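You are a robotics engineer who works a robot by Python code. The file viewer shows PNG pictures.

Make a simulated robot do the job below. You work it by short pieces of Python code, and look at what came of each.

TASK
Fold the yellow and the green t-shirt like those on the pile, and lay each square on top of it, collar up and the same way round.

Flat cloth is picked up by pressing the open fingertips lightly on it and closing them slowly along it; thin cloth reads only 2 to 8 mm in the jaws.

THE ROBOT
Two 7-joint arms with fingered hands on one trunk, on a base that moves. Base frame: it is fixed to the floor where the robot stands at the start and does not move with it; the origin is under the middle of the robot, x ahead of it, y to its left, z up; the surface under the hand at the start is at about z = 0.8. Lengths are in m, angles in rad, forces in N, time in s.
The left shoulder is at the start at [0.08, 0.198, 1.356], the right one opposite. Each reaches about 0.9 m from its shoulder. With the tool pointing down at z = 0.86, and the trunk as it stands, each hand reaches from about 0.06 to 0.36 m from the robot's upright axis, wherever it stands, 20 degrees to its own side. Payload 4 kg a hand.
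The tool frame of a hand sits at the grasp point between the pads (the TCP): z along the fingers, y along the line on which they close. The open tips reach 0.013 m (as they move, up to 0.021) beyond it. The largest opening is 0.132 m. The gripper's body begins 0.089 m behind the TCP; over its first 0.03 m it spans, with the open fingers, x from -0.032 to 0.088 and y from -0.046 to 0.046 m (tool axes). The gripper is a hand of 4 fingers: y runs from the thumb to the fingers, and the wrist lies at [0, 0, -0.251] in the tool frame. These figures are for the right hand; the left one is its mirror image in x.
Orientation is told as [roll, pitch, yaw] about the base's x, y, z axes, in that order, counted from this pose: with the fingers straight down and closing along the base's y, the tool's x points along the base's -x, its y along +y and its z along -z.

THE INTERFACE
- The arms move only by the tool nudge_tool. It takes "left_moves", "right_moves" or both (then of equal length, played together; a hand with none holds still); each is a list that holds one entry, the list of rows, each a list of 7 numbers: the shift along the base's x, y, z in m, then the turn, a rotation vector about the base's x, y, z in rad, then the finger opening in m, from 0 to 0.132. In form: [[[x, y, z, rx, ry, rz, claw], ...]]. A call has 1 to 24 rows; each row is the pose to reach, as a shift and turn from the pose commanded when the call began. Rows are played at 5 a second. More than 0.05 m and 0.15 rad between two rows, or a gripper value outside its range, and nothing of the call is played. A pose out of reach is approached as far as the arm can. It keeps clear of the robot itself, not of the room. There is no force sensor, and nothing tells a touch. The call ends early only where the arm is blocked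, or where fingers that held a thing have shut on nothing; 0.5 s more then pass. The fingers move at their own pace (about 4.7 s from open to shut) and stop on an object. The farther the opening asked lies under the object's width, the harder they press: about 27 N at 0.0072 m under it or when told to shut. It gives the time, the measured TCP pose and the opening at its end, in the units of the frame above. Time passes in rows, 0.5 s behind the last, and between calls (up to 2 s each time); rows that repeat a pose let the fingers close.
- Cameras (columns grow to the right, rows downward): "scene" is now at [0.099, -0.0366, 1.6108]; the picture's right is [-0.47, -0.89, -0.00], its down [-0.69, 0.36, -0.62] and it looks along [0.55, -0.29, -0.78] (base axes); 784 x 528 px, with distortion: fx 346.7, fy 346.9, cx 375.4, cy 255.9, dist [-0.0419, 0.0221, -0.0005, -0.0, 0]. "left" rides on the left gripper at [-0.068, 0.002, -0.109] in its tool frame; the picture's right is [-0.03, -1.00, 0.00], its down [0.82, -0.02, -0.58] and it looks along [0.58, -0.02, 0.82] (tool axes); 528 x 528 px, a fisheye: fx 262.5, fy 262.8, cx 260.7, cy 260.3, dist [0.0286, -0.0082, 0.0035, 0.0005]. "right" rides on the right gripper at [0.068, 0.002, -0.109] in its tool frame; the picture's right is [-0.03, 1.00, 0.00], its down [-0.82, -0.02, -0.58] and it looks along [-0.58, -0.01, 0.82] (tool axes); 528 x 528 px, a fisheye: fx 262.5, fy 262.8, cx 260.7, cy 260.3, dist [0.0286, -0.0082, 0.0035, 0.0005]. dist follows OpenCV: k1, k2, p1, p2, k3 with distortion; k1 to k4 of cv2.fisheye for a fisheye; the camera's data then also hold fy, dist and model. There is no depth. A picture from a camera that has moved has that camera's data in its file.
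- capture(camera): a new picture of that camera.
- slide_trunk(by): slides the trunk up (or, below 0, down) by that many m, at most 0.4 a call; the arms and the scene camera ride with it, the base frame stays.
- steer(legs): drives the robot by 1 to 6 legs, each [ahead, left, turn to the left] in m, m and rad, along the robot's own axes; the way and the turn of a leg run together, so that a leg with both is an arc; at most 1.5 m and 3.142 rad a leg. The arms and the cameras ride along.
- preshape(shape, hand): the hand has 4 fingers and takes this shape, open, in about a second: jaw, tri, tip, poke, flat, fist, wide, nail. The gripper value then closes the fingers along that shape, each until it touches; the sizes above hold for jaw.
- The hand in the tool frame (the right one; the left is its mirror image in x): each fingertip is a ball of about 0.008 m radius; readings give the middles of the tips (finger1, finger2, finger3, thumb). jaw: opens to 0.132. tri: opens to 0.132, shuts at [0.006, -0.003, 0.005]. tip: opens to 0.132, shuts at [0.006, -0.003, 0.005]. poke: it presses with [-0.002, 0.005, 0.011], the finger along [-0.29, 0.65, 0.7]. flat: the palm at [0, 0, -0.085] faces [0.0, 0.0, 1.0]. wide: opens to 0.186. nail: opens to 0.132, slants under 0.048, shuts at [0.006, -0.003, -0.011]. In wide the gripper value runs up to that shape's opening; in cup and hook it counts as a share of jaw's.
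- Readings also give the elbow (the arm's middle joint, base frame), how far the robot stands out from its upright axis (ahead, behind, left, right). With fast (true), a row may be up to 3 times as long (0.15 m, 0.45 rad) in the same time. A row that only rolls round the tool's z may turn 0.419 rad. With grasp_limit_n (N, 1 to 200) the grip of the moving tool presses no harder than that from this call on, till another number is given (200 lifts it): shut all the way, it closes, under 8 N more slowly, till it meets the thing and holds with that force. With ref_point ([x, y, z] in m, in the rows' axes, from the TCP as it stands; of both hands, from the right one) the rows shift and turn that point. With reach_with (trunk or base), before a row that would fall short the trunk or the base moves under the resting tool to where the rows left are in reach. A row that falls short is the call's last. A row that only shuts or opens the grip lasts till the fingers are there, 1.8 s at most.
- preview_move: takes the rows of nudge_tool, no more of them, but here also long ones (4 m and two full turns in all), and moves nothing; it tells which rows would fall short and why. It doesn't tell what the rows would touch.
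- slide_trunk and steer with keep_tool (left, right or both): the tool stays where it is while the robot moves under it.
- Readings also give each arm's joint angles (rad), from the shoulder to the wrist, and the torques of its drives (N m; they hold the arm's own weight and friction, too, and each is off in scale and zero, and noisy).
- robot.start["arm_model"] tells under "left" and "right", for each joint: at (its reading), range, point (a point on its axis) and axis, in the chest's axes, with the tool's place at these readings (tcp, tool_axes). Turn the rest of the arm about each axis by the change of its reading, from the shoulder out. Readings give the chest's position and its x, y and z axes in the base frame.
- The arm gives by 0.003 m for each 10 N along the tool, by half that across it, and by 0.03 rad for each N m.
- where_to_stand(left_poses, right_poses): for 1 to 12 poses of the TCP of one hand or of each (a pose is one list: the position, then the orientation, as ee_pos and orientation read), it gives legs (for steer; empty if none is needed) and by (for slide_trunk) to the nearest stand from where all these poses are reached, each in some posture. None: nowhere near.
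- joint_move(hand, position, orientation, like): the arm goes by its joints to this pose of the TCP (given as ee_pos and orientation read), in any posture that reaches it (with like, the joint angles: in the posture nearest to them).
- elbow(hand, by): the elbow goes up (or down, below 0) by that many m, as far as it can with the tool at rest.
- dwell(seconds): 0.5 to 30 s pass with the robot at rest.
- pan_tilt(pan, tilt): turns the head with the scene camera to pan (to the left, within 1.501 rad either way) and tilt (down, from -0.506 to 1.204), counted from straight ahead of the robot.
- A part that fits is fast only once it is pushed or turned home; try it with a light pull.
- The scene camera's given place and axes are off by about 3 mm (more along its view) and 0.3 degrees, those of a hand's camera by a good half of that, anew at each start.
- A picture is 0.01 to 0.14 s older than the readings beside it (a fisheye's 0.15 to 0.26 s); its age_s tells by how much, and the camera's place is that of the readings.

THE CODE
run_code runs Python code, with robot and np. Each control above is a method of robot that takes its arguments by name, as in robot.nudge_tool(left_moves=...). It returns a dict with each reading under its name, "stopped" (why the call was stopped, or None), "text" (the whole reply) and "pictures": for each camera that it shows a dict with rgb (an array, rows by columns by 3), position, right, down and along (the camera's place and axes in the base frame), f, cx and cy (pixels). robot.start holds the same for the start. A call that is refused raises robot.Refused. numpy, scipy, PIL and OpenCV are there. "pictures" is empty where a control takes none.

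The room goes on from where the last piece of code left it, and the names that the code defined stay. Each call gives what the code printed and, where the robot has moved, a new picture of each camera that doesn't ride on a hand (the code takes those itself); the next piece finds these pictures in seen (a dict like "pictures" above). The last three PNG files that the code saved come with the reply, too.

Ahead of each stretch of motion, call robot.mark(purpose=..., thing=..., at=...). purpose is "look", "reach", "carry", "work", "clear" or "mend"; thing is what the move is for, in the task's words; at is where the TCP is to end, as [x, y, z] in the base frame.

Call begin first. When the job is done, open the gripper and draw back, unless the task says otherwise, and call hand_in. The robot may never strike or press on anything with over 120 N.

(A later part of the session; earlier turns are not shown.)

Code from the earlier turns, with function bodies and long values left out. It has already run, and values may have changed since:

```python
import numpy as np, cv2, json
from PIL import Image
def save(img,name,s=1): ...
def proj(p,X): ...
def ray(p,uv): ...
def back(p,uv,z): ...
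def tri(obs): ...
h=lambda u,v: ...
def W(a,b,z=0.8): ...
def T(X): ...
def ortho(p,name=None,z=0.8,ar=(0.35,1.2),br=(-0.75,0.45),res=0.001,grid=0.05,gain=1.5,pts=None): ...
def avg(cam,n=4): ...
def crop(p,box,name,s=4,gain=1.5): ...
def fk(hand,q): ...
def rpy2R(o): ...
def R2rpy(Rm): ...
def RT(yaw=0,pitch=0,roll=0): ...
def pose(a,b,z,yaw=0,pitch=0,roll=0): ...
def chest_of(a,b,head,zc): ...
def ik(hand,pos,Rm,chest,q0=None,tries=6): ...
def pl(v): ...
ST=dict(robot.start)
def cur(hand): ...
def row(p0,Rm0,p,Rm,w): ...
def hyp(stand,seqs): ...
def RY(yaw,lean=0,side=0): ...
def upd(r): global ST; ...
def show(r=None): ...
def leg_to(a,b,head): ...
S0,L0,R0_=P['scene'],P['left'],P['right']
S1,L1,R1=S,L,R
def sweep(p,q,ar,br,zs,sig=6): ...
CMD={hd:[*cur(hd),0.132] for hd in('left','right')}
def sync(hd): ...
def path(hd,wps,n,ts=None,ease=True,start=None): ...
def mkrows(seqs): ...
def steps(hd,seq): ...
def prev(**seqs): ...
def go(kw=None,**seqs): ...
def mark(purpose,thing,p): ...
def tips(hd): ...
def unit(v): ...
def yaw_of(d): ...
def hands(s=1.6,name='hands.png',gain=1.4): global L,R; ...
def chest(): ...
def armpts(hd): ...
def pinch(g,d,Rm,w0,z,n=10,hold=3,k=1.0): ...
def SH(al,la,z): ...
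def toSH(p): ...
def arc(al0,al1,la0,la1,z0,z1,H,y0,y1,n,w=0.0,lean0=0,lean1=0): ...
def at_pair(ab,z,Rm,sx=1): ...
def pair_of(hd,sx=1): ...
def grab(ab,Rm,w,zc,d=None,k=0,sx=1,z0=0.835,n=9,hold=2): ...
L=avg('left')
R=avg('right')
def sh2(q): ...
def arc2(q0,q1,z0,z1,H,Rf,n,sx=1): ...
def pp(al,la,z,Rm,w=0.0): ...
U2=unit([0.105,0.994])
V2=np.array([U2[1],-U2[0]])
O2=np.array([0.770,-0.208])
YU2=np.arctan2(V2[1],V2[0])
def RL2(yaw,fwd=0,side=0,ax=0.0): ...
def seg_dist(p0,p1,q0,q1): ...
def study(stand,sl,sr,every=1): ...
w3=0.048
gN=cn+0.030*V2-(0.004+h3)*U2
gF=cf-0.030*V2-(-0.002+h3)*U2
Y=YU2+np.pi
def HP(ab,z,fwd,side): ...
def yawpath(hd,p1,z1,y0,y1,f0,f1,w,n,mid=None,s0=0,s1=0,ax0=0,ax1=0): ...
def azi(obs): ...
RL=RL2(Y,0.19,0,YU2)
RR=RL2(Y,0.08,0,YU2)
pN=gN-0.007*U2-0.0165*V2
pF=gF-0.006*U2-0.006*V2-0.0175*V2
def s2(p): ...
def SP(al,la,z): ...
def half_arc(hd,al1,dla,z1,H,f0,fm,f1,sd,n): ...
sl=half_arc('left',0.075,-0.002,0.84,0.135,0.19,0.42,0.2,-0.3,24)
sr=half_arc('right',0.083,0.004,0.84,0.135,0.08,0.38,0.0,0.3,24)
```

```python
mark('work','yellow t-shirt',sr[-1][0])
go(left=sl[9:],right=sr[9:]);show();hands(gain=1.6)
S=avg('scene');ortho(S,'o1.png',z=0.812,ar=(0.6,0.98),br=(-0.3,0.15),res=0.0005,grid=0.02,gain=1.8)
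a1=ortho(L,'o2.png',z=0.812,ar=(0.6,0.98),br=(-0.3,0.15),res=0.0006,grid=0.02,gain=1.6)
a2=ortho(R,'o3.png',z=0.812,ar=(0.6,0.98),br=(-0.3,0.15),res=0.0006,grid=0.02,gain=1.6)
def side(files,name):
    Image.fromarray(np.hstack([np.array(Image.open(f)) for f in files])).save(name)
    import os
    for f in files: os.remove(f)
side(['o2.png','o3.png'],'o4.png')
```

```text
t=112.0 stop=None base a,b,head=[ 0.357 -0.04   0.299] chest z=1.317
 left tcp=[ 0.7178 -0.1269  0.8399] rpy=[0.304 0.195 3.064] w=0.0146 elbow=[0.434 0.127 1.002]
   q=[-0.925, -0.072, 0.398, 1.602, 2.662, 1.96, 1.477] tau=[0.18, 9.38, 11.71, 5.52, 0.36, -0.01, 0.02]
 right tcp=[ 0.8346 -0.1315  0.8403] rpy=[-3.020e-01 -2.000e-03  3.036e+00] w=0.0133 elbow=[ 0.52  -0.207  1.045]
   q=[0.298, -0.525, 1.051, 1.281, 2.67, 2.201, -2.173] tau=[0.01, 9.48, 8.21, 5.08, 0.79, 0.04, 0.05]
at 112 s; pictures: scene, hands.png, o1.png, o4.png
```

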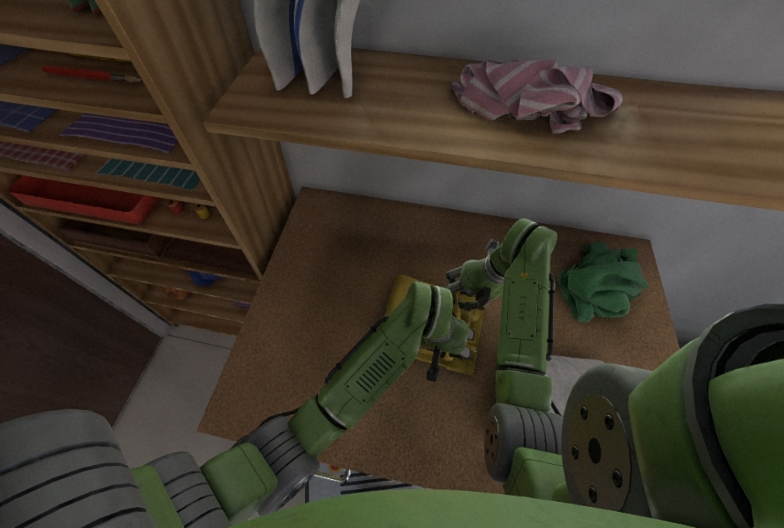

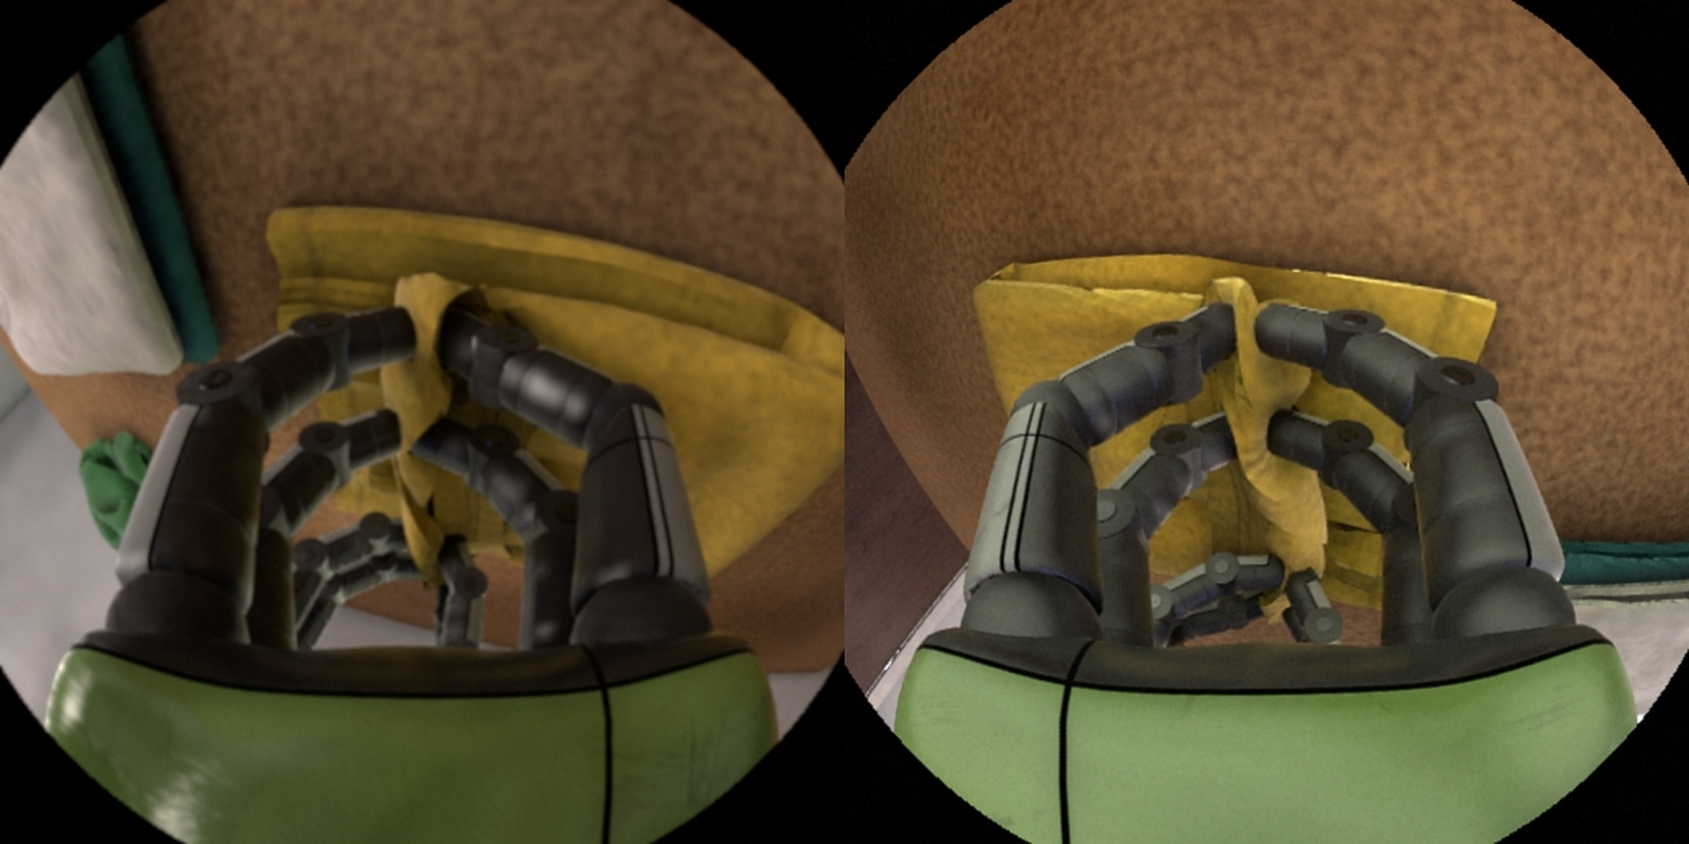

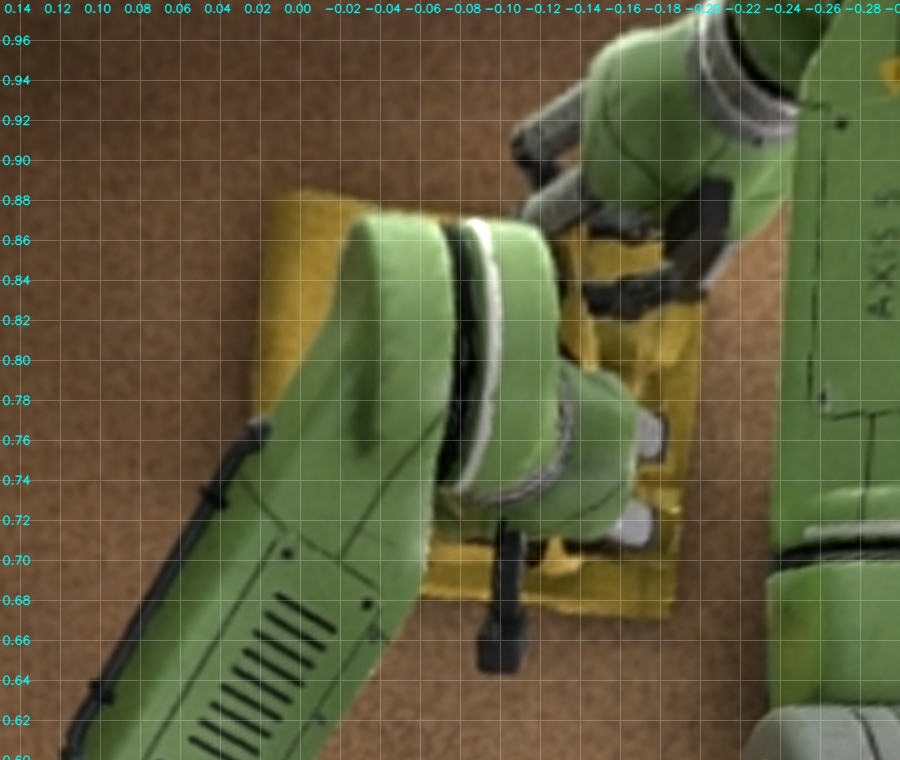

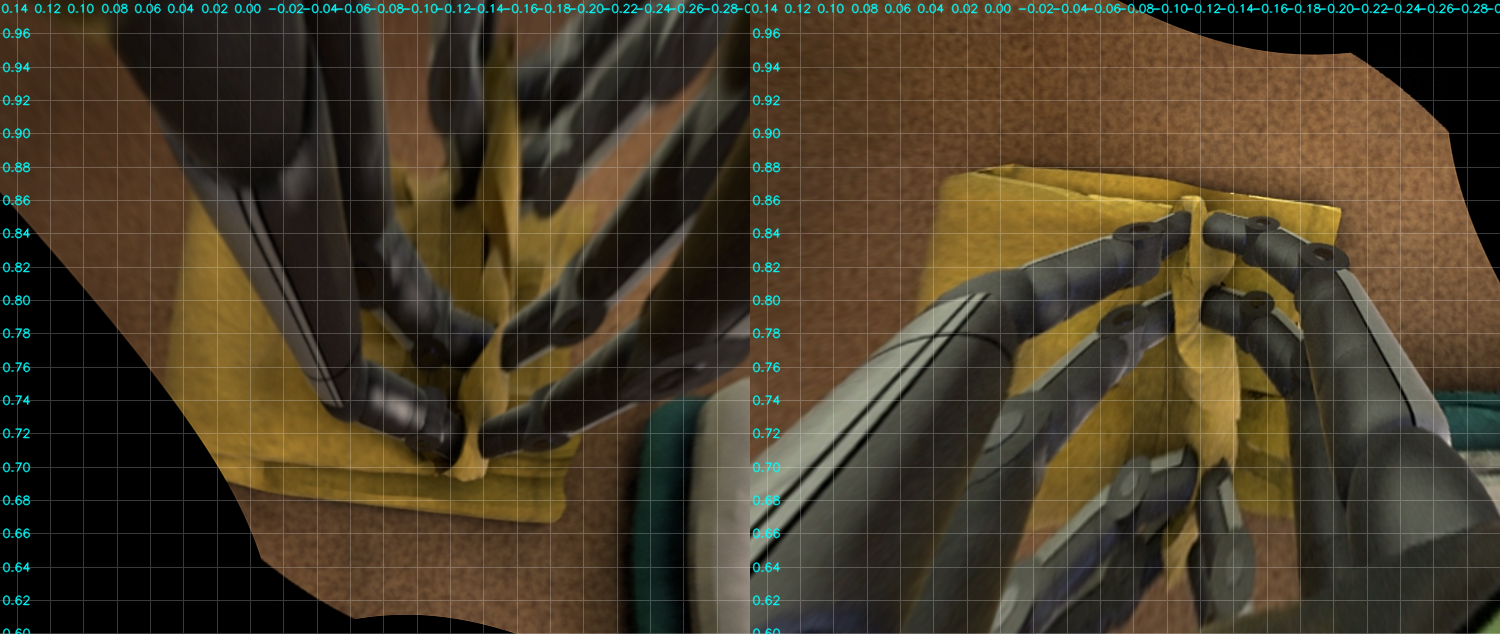

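```python
def rel(hd,lst,Rm=None):
    p=s2(CMD[hd][0]); Rm=CMD[hd][1] if Rm is None else Rm
    return [(SP(p[0]+a,p[1]+l,p[2]+z),Rm,w) for a,l,z,w in lst]
def prof(dl,dz):
    return [(-0.003,dl*.4,0,0),(-0.007,dl*.8,dz*.5,0),(-0.009,dl,dz,0),(-0.010,dl,dz,0.018),(-0.011,dl,dz,0.02),(-0.013,dl,dz,0.02),(-0.016,dl,dz,0.02)]+[(-a,dl,dz,0.02) for a in np.linspace(0.024,0.08,7)]+[(-0.087,dl,dz+0.008,0.025),(-0.09,dl,dz+0.022,0.03),(-0.09,dl,dz+0.036,0.035),(-0.088,dl,dz+0.045,0.04)]
sl=rel('left',prof(-0.013,0.003));sr=rel('right',prof(-0.003,-0.003))
for p,Rm,w in sr[-1:]: print(np.round(T(p-Rm[:,2]*0.251),3))
if prev(left=sl,right=sr):
    mark('work','yellow t-shirt',sr[-1][0])
    go(left=sl,right=sr);show();hands(gain=1.6)
    S=avg('scene');ortho(S,'o1.png',z=0.818,ar=(0.6,0.98),br=(-0.3,0.15),res=0.0005,grid=0.02,gain=1.8)
    ortho(L,'o2.png',z=0.818,ar=(0.6,0.98),br=(-0.3,0.15),res=0.0006,grid=0.02,gain=1.6)
    ortho(R,'o3.png',z=0.818,ar=(0.6,0.98),br=(-0.3,0.15),res=0.0006,grid=0.02,gain=1.6);side(['o2.png','o3.png'],'o4.png')
```

```text
[ 0.815 -0.292  1.122]
{'left': (np.float64(0.014), 0.0), 'right': (np.float64(0.014), 0.0)} every row is in reach
t=116.0 stop=None base a,b,head=[ 0.357 -0.04   0.299] chest z=1.317
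 left tcp=[ 0.696  -0.2133  0.8874] rpy=[0.305 0.195 3.064] w=0.0396 elbow=[0.457 0.079 1.021]
   q=[-1.124, 0.07, 0.443, 1.515, 2.539, 2.066, 1.616] tau=[0.18, 12.49, 13.41, 5.98, 0.14, -0.17, -0.02]
 right tcp=[ 0.8223 -0.2178  0.8822] rpy=[-0.3    0.     3.036] w=0.0386 elbow=[ 0.521 -0.215  1.067]
   q=[0.557, -0.611, 1.25, 1.236, 2.513, 2.445, -2.566] tau=[0.42, 9.76, 8.6, 4.71, 0.45, 0.44, 0.01]
at 116 s; pictures: scene, hands.png, o1.png, o4.png
```

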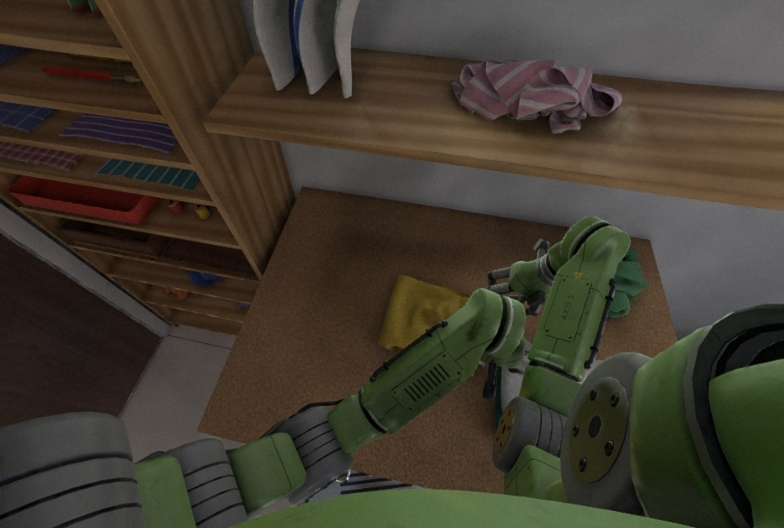

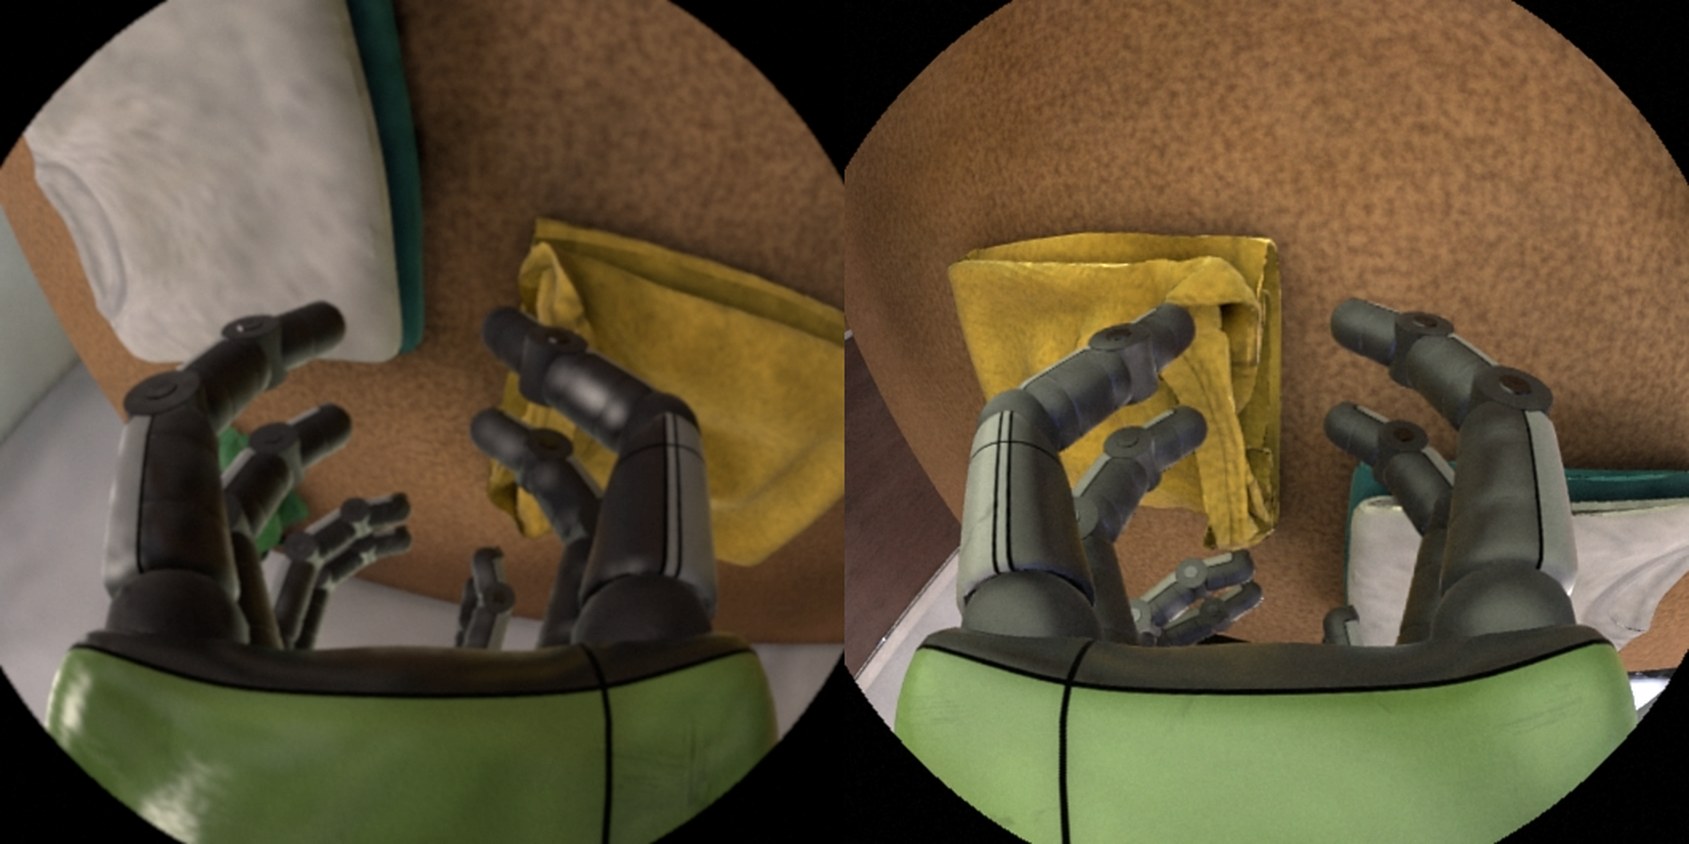

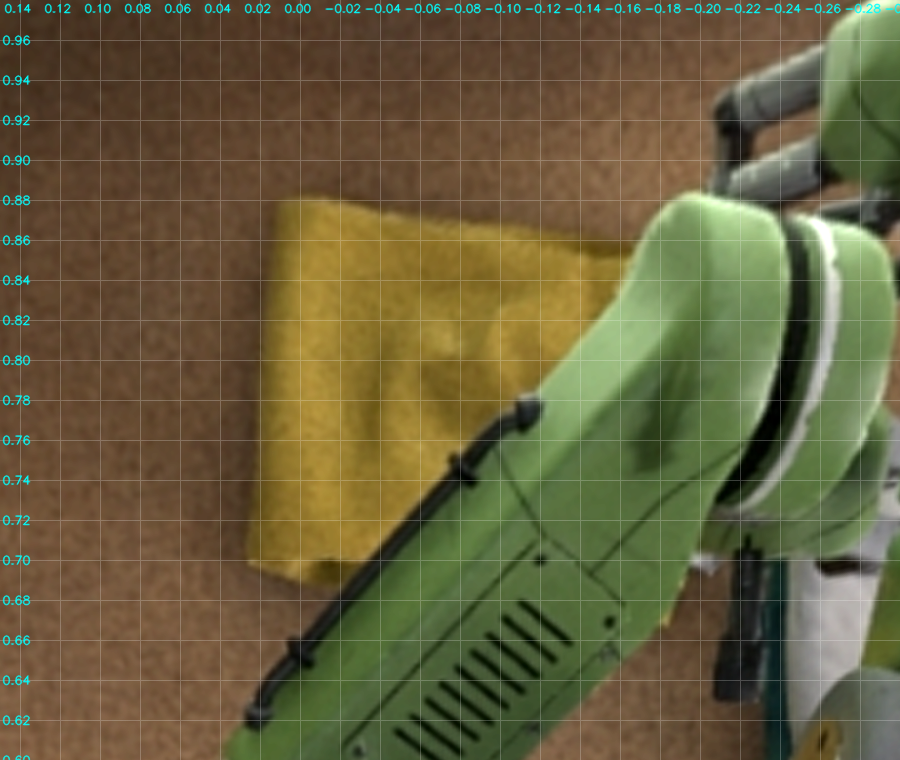

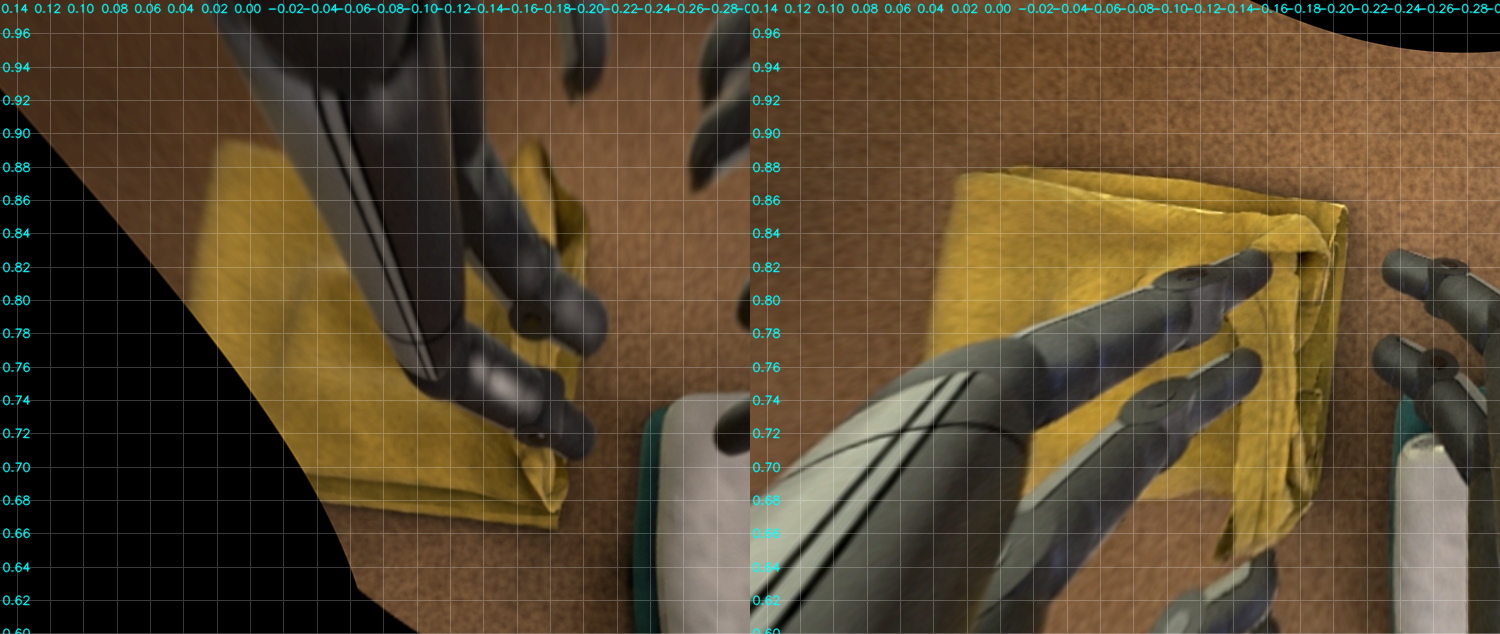

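```python
L=avg('left');R=avg('right')
crop(L,(270,110,528,380),'c1.png',4,1.9);crop(R,(50,120,320,370),'c2.png',4,1.6)
print(T(tri([(L,(543/1.6,243/1.6)),(R,((1240-844)/1.6,548/1.6))])[0]))
```

```text
[ 0.67024087 -0.17443555  0.83219225]
at 116 s; pictures: c1.png, c2.png
```

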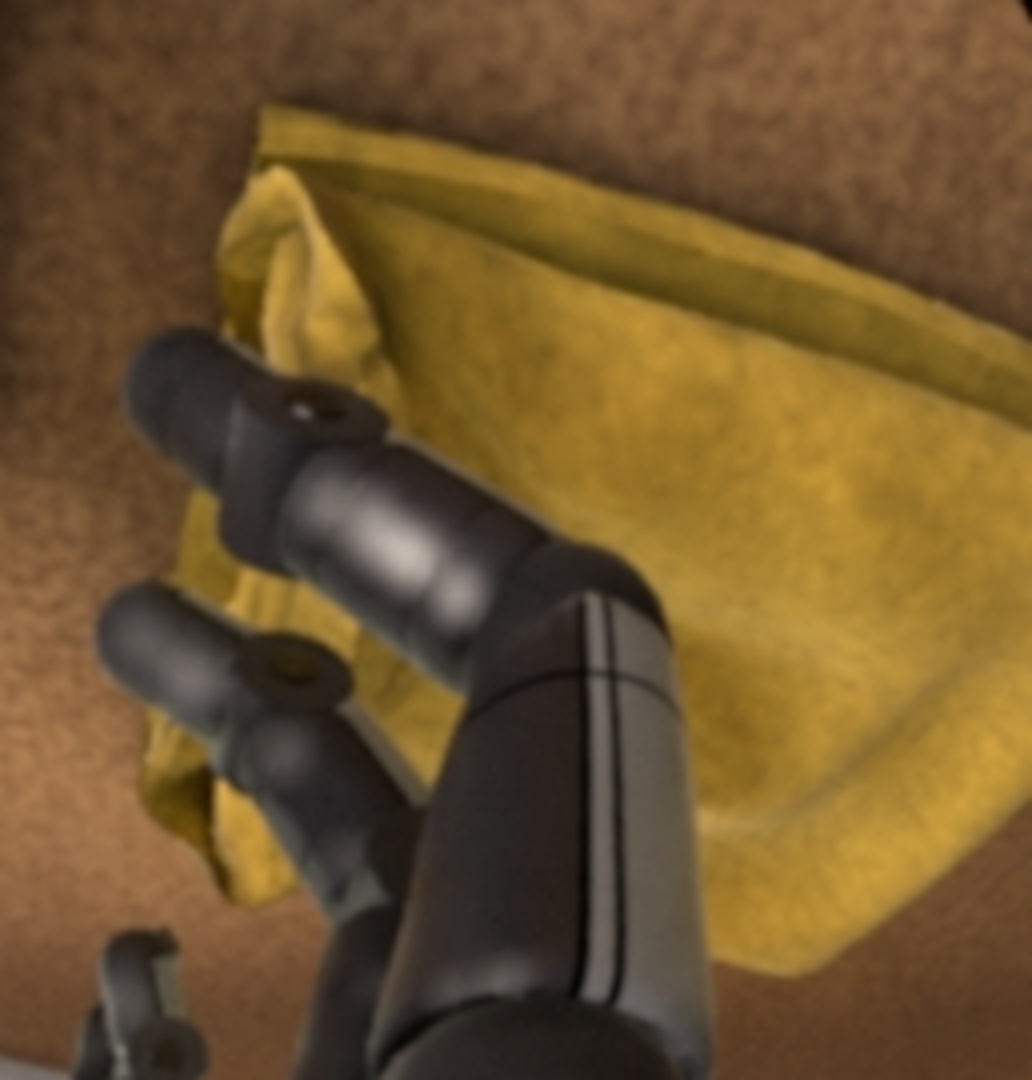

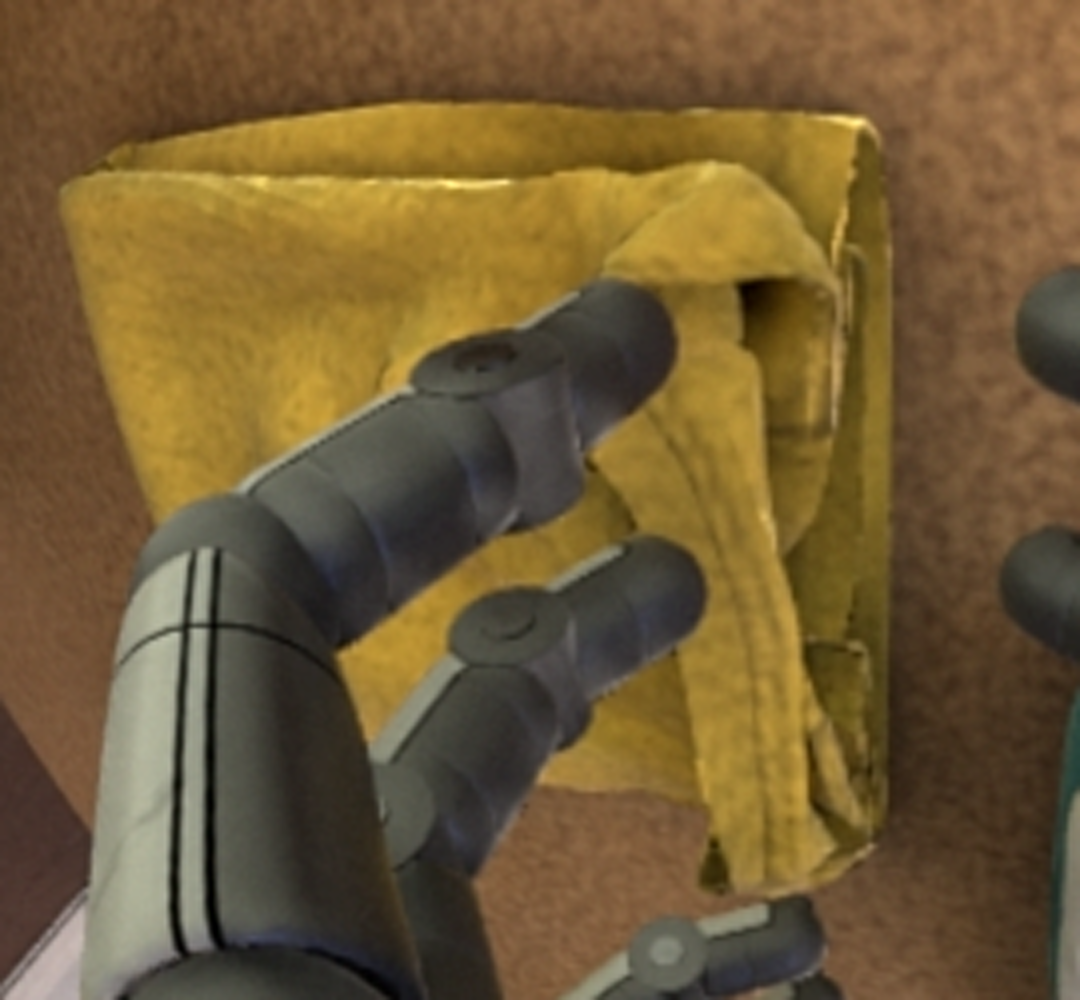

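```python
kw=dict(z=0.0,ar=(-0.7,1.2),br=(-1.3,0.8),res=0.003,grid=0.1,gain=1.6)
ortho(L0,'a.png',**kw);ortho(R1,'b.png',**kw);side(['a.png','b.png'],'o1.png')
ortho(S1,'a.png',**kw);ortho(R0_,'b.png',**kw);side(['a.png','b.png'],'o2.png')
```

```text
at 116 s; pictures: o1.png, o2.png
```

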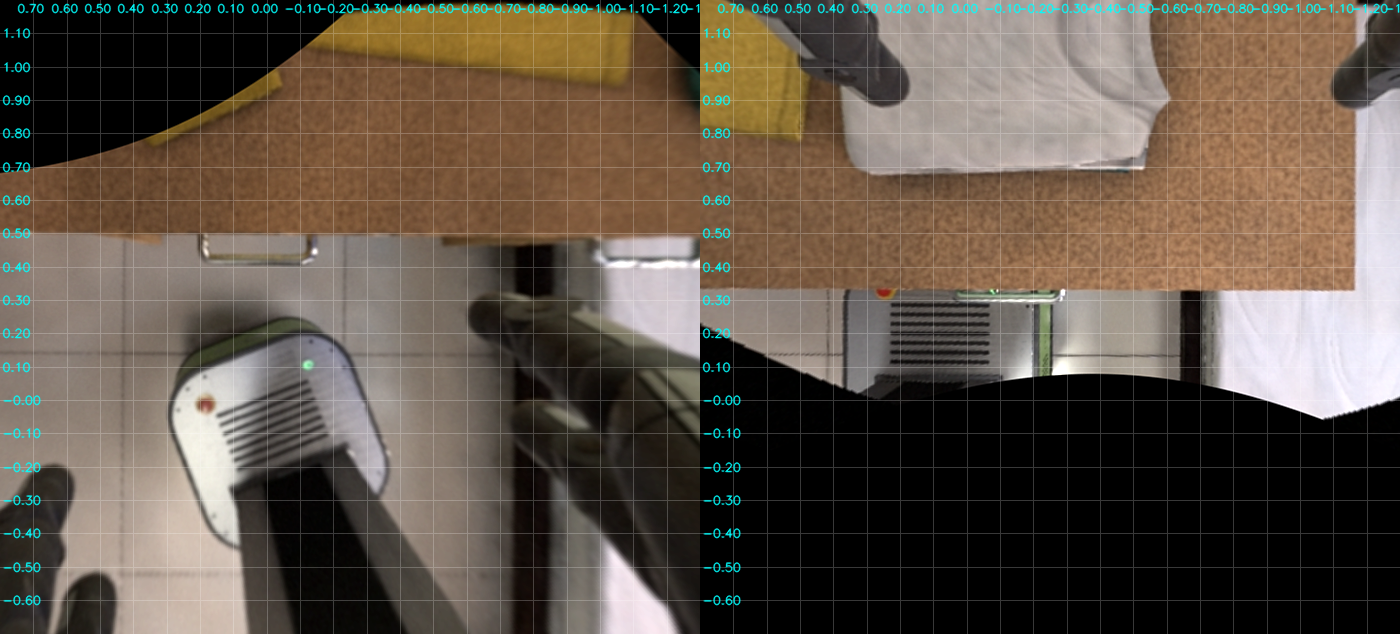

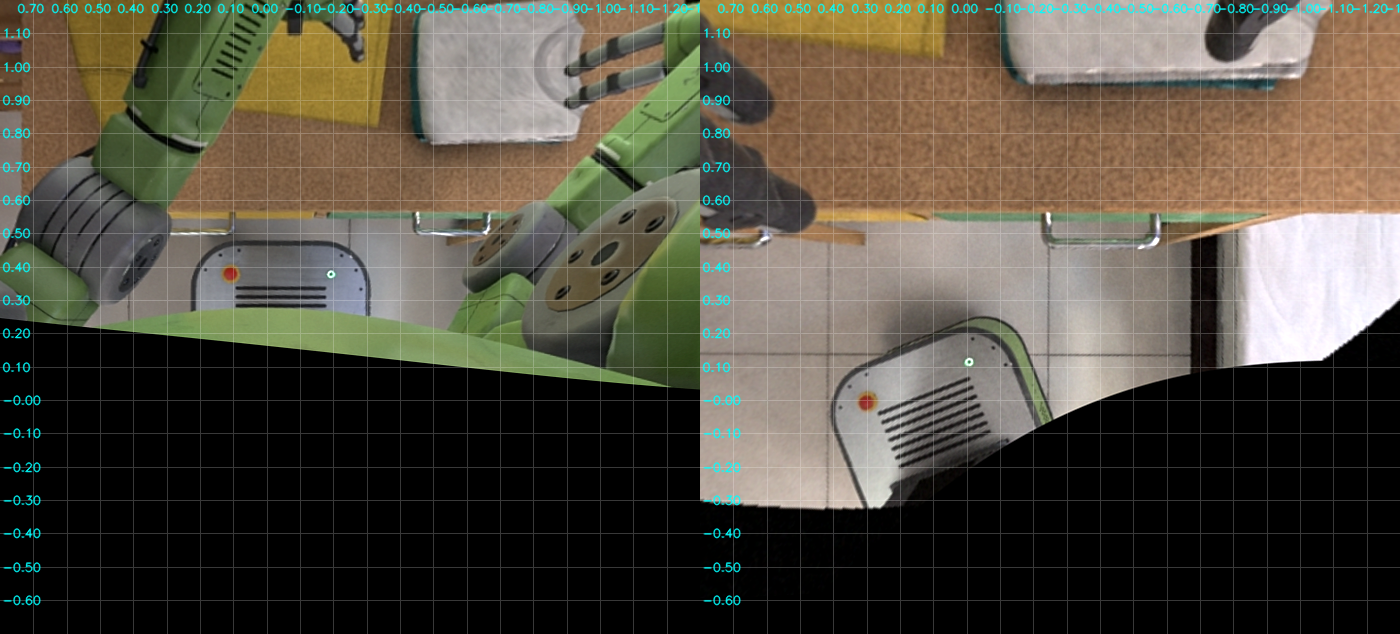

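```python
UP=unit([-0.045,1.0]);VP=np.array([UP[1],-UP[0]]);YP=np.arctan2(VP[1],VP[0])
def HQ(a,b,z,ax,fwd,side): return (W(a,b,z),RL2(ax+np.pi,fwd,side,ax),0.0)
print('A'); 
study((0.27,-0.15,0.28,1.35),[HQ(0.73,0.01,0.818,YU2,0.25,0),HQ(0.69,-0.08,0.97,0,0.4,-0.2),HQ(0.655,-0.15,1.085,YP,0.45,-0.3)],
                              [HQ(0.85,-0.003,0.818,YU2,-0.03,0),HQ(0.81,-0.085,0.97,0,0.3,0.2),HQ(0.775,-0.145,1.085,YP,0.35,0.3)])
print('B')
study((0.15,-0.31,0.22,1.40),[HQ(0.59,-0.48,1.085,YP,0.45,-0.3),HQ(0.585,-0.37,0.97,YP,0.35,-0.2),HQ(0.58,-0.28,0.86,YP,0.25,-0.12)],
                              [HQ(0.71,-0.475,1.085,YP,0.35,0.3),HQ(0.705,-0.365,0.97,YP,0.1,0.2),HQ(0.70,-0.275,0.86,YP,-0.1,0.12)])
```

```text
A
0 l e=0.000 wrist=[0.67 0.02 1.06] q=[-0.4 -0.1  0.4  1.5  2.5  1.9  1. ] | r e=0.000 wrist=[ 0.86 -0.    1.07] q=[-0.3  0.6  0.3  0.5  2.6  1.8 -1.4] gap 0.131
1 l e=0.000 wrist=[ 0.59 -0.03  1.2 ] q=[-0.6 -0.3  0.6  1.8  2.4  2.2  1.1] | r e=0.000 wrist=[ 0.74 -0.13  1.21] q=[-0.2 -0.2  0.9  1.4  2.4  2.2 -1.8] gap 0.123
2 l e=0.000 wrist=[ 0.54 -0.08  1.3 ] q=[-0.8 -0.3  1.   1.8  2.1  2.5  1.1] | r e=0.000 wrist=[ 0.69 -0.22  1.31] q=[-0.  -0.5  1.3  1.5  2.3  2.5 -2.2] gap 0.124
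B
0 l e=0.000 wrist=[ 0.48 -0.41  1.3 ] q=[-1.   0.2  0.6  1.5  2.3  2.1  1.6] | r e=0.000 wrist=[ 0.63 -0.55  1.31] q=[ 0.4 -0.4  1.3  1.3  2.6  2.4 -2.5] gap 0.094
1 l e=0.000 wrist=[ 0.5  -0.32  1.2 ] q=[-0.8 -0.   0.5  1.6  2.4  2.   1.6] | r e=0.000 wrist=[ 0.68 -0.42  1.22] q=[ 0.1 -0.2  1.   1.1  2.5  2.2 -2.2] gap 0.112
2 l e=0.000 wrist=[ 0.52 -0.25  1.1 ] q=[-0.7 -0.1  0.3  1.5  2.6  1.8  1.5] | r e=0.000 wrist=[ 0.73 -0.3   1.11] q=[-0.2  0.2  0.6  0.7  2.6  2.  -1.9] gap 0.129
at 116 s; pictures: none, as the robot has not moved
```

```python
study((0.16,-0.335,0.05,1.40),[HQ(0.59,-0.48,1.085,YP,0.35,-0.5),HQ(0.585,-0.37,0.97,YP,0.3,-0.3),HQ(0.58,-0.28,0.86,YP,0.25,-0.12)],
                              [HQ(0.71,-0.475,1.085,YP,0.3,0.2),HQ(0.705,-0.365,0.97,YP,0.1,0.2),HQ(0.70,-0.275,0.86,YP,-0.08,0.12)])
pl0=cur('left')[0];print('lowest tip',tips('left')[:,2].min()-0.008,tips('right')[:,2].min()-0.008)
# hands first go toward the fold end, so that they don't ride over the pile
w4=0.045
sl=path('left',[(W(0.76,-0.03,0.885),RL2(Y,0.25,-0.1,YU2),w4)],10)
sr=path('right',[(W(0.87,-0.03,0.875),RL2(Y,0.05,0.12,YU2),w4)],10)
prev(left=sl,right=sr)
```

```text
0 l e=0.000 wrist=[ 0.5  -0.37  1.29] q=[-0.8 -0.   0.6  1.8  2.5  2.1  1.6] | r e=0.000 wrist=[ 0.64 -0.53  1.32] q=[ 0.1 -0.3  1.3  1.2  2.5  2.4 -2.4] gap 0.124
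1 l e=0.000 wrist=[ 0.51 -0.3   1.2 ] q=[-0.6 -0.2  0.5  1.8  2.5  2.   1.5] | r e=0.000 wrist=[ 0.68 -0.42  1.22] q=[-0.2 -0.   1.   1.   2.6  2.2 -2.1] gap 0.132
2 l e=0.000 wrist=[ 0.52 -0.25  1.1 ] q=[-0.4 -0.3  0.3  1.7  2.6  1.8  1.4] | r e=0.000 wrist=[ 0.72 -0.3   1.11] q=[-0.4  0.4  0.5  0.6  2.7  1.8 -1.8] gap 0.137
lowest tip 0.8627689875100545 0.8603776049896398
{'left': (np.float64(0.025), 0.026), 'right': (np.float64(0.025), 0.024)} every row is in reach
at 116 s; pictures: scene
```

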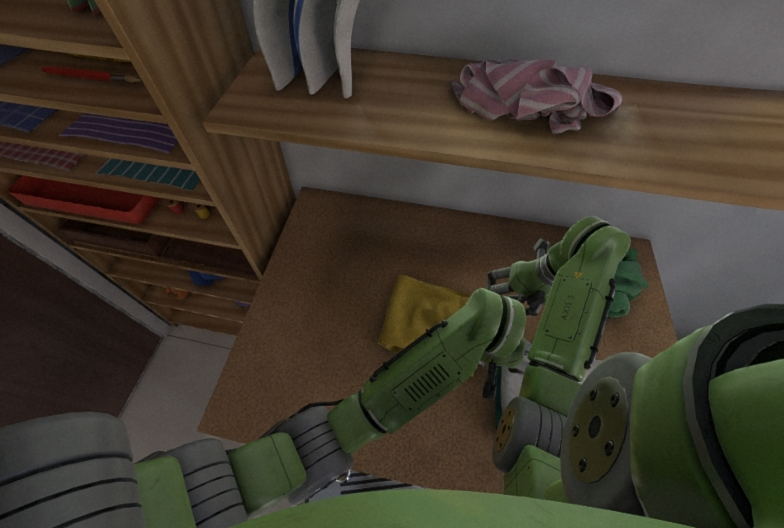

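```python
e0=np.array([0.702,0.026]);e1=np.array([0.877,0.012])
V3=unit(e1-e0);U3=np.array([-V3[1],V3[0]]);Y3=np.arctan2(V3[1],V3[0]);print(Y3)
w4=0.046;h4=(w4+0.016)/2
gN=e0+0.028*V3+(0.008-h4)*U3; gF=e1-0.028*V3+(0.008-h4)*U3
mark('reach','yellow t-shirt',W(*gF,0.86))
r=upd(robot.steer(legs=[leg_to(0.27,-0.15,0.28)],keep_tool='both'));show()
for hd in CMD: sync(hd)
RL=RL2(Y3+np.pi,0.2,0,Y3);RR=RL2(Y3+np.pi,0.0,0,Y3)
sl=path('left',[(W(gN[0]-0.01,-0.08,0.885),RL2(Y3+np.pi,0.22,-0.12,Y3),w4),(W(*gN,0.862),RL,w4)],12)
sr=path('right',[(W(gF[0]-0.01,-0.1,0.877),RL2(Y3+np.pi,0.0,0.14,Y3),w4),(W(*gF,0.86),RR,w4)],12)
if prev(left=sl,right=sr):
    go(left=sl,right=sr);show();hands(gain=1.6)
    ortho(L,'o2.png',z=0.815,ar=(0.64,0.94),br=(-0.22,0.1),res=0.0005,grid=0.02,gain=1.8,pts=tips('left'))
    ortho(R,'o3.png',z=0.815,ar=(0.64,0.94),br=(-0.22,0.1),res=0.0005,grid=0.02,gain=1.6,pts=tips('right'));side(['o2.png','o3.png'],'o4.png')
```

```text
-0.07982998571223729
t=119.8 stop=None base a,b,head=[ 0.268 -0.152  0.282] chest z=1.317
 left tcp=[ 0.6954 -0.2125  0.8872] rpy=[0.307 0.192 3.061] w=0.0399 elbow=[0.397 0.003 1.022]
   q=[-0.77, 0.045, 0.475, 1.504, 2.613, 2.135, 1.274] tau=[0.16, 12.05, 13.23, 5.91, 0.22, -0.16, 0.0]
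 right tcp=[ 0.8227 -0.2178  0.8813] rpy=[-0.3    0.     3.036] w=0.0387 elbow=[ 0.512 -0.312  1.064]
   q=[0.216, -0.204, 1.018, 1.068, 2.616, 2.286, -2.147] tau=[1.28, 13.72, 9.76, 5.33, 0.54, 0.37, -0.02]

{'left': (np.float64(0.023), 0.033), 'right': (np.float64(0.023), 0.032)} every row is in reach
t=123.3 stop=None base a,b,head=[ 0.268 -0.152  0.282] chest z=1.317
 left tcp=[7.275e-01 6.000e-04 8.624e-01] rpy=[0.    0.199 3.057] w=0.0456 elbow=[0.385 0.046 1.019]
   q=[-0.428, -0.084, 0.572, 1.499, 2.325, 2.241, 0.826] tau=[0.74, 11.29, 12.84, 5.66, 0.13, -0.19, -0.01]
 right tcp=[ 0.8469 -0.0091  0.8602] rpy=[-2.000e-03  2.000e-03  3.061e+00] w=0.0443 elbow=[ 0.591 -0.185  1.112]
   q=[-0.325, 0.436, 0.609, 0.646, 2.435, 2.08, -1.59] tau=[1.24, 23.53, 10.05, 5.32, 0.09, 0.15, 0.06]
at 123 s; pictures: scene, hands.png, o4.png
```

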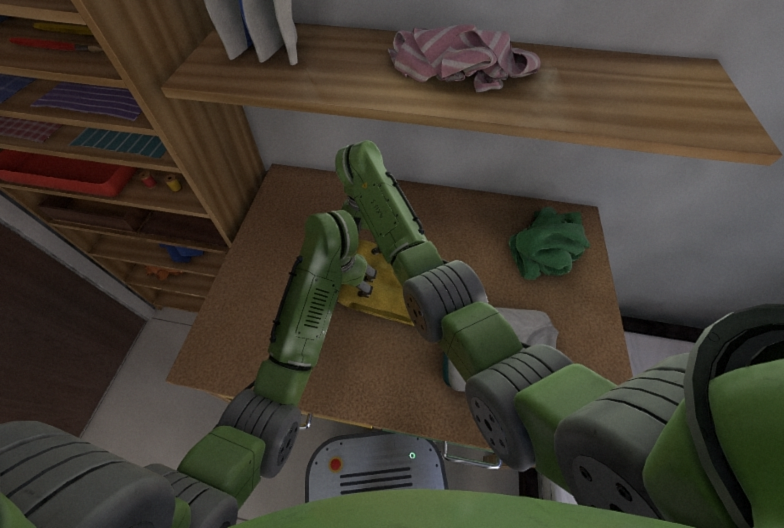

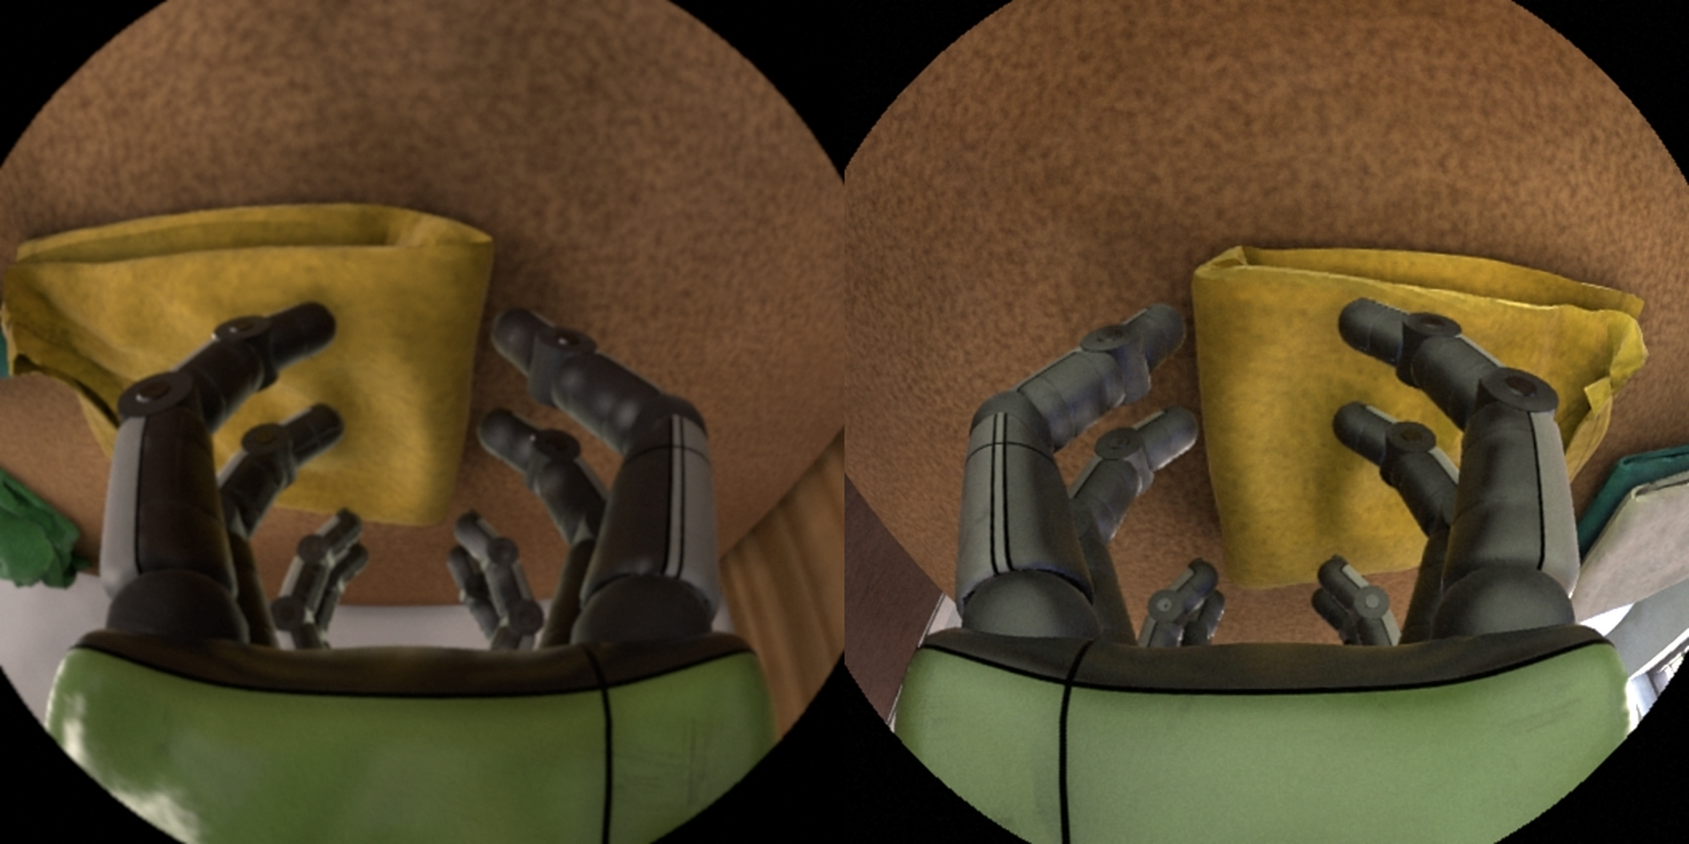

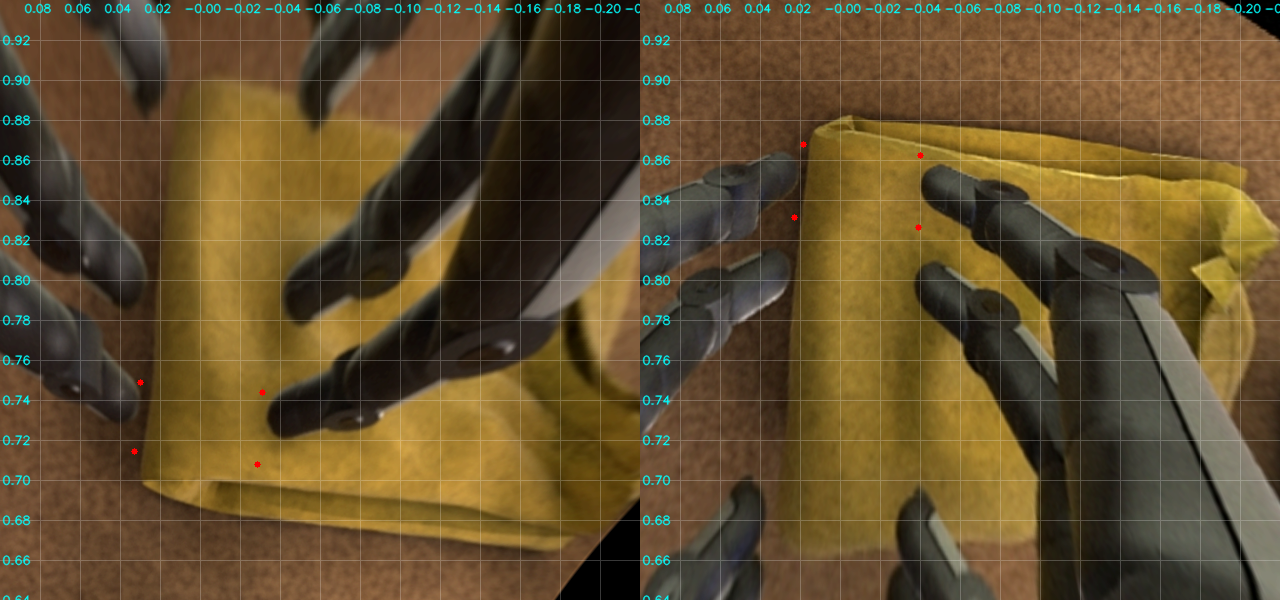

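```python
pN=gN+0.005*U3+0.003*V3-0.0165*V3; pF=gF+0.005*U3-0.004*V3-0.018*V3
RL=RL2(Y3+np.pi,0.17,0,Y3)
sl=grab(pN,RL,w4,0.812,-U3,0.85,sx=-1,z0=0.854,n=9); sr=grab(pF,RR,w4,0.813,-U3,0.85,sx=-1,z0=0.855,n=9)
if prev(left=sl,right=sr):
    mark('reach','yellow t-shirt',sr[-1][0])
    go(left=sl,right=sr);show();print(ST['left_fingertips'],ST['right_fingertips']);hands(gain=1.8)
```

```text
{'left': (np.float64(0.018), 0.03), 'right': (np.float64(0.018), 0.0)} every row is in reach
t=127.0 stop=None base a,b,head=[ 0.268 -0.152  0.282] chest z=1.317
 left tcp=[ 0.731  -0.0118  0.8227] rpy=[-3.000e-03  1.730e-01  3.057e+00] w=0.0175 elbow=[0.389 0.043 1.014]
   q=[-0.459, -0.023, 0.471, 1.428, 2.4, 2.105, 0.939] tau=[-0.42, 9.35, 10.59, 4.1, 0.82, 0.2, -0.01]
 right tcp=[ 0.8421 -0.0206  0.8197] rpy=[-4.000e-03  2.000e-03  3.061e+00] w=0.0172 elbow=[ 0.586 -0.194  1.095]
   q=[-0.309, 0.414, 0.532, 0.667, 2.501, 1.963, -1.541] tau=[2.12, 20.46, 8.27, 3.27, -0.38, 0.01, 0.0]

[[-0.0186, 0.0092, 0.0019], [0.018, 0.0078, 0.0025], [0.0178, -0.0095, 0.0012], [-0.0193, -0.0107, 0.0035]] [[0.0179, 0.0079, 0.0011], [-0.0175, 0.0093, 0.0019], [-0.0181, -0.009, 0.0023], [0.018, -0.0114, 0.0025]]
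at 127 s; pictures: scene, hands.png
```

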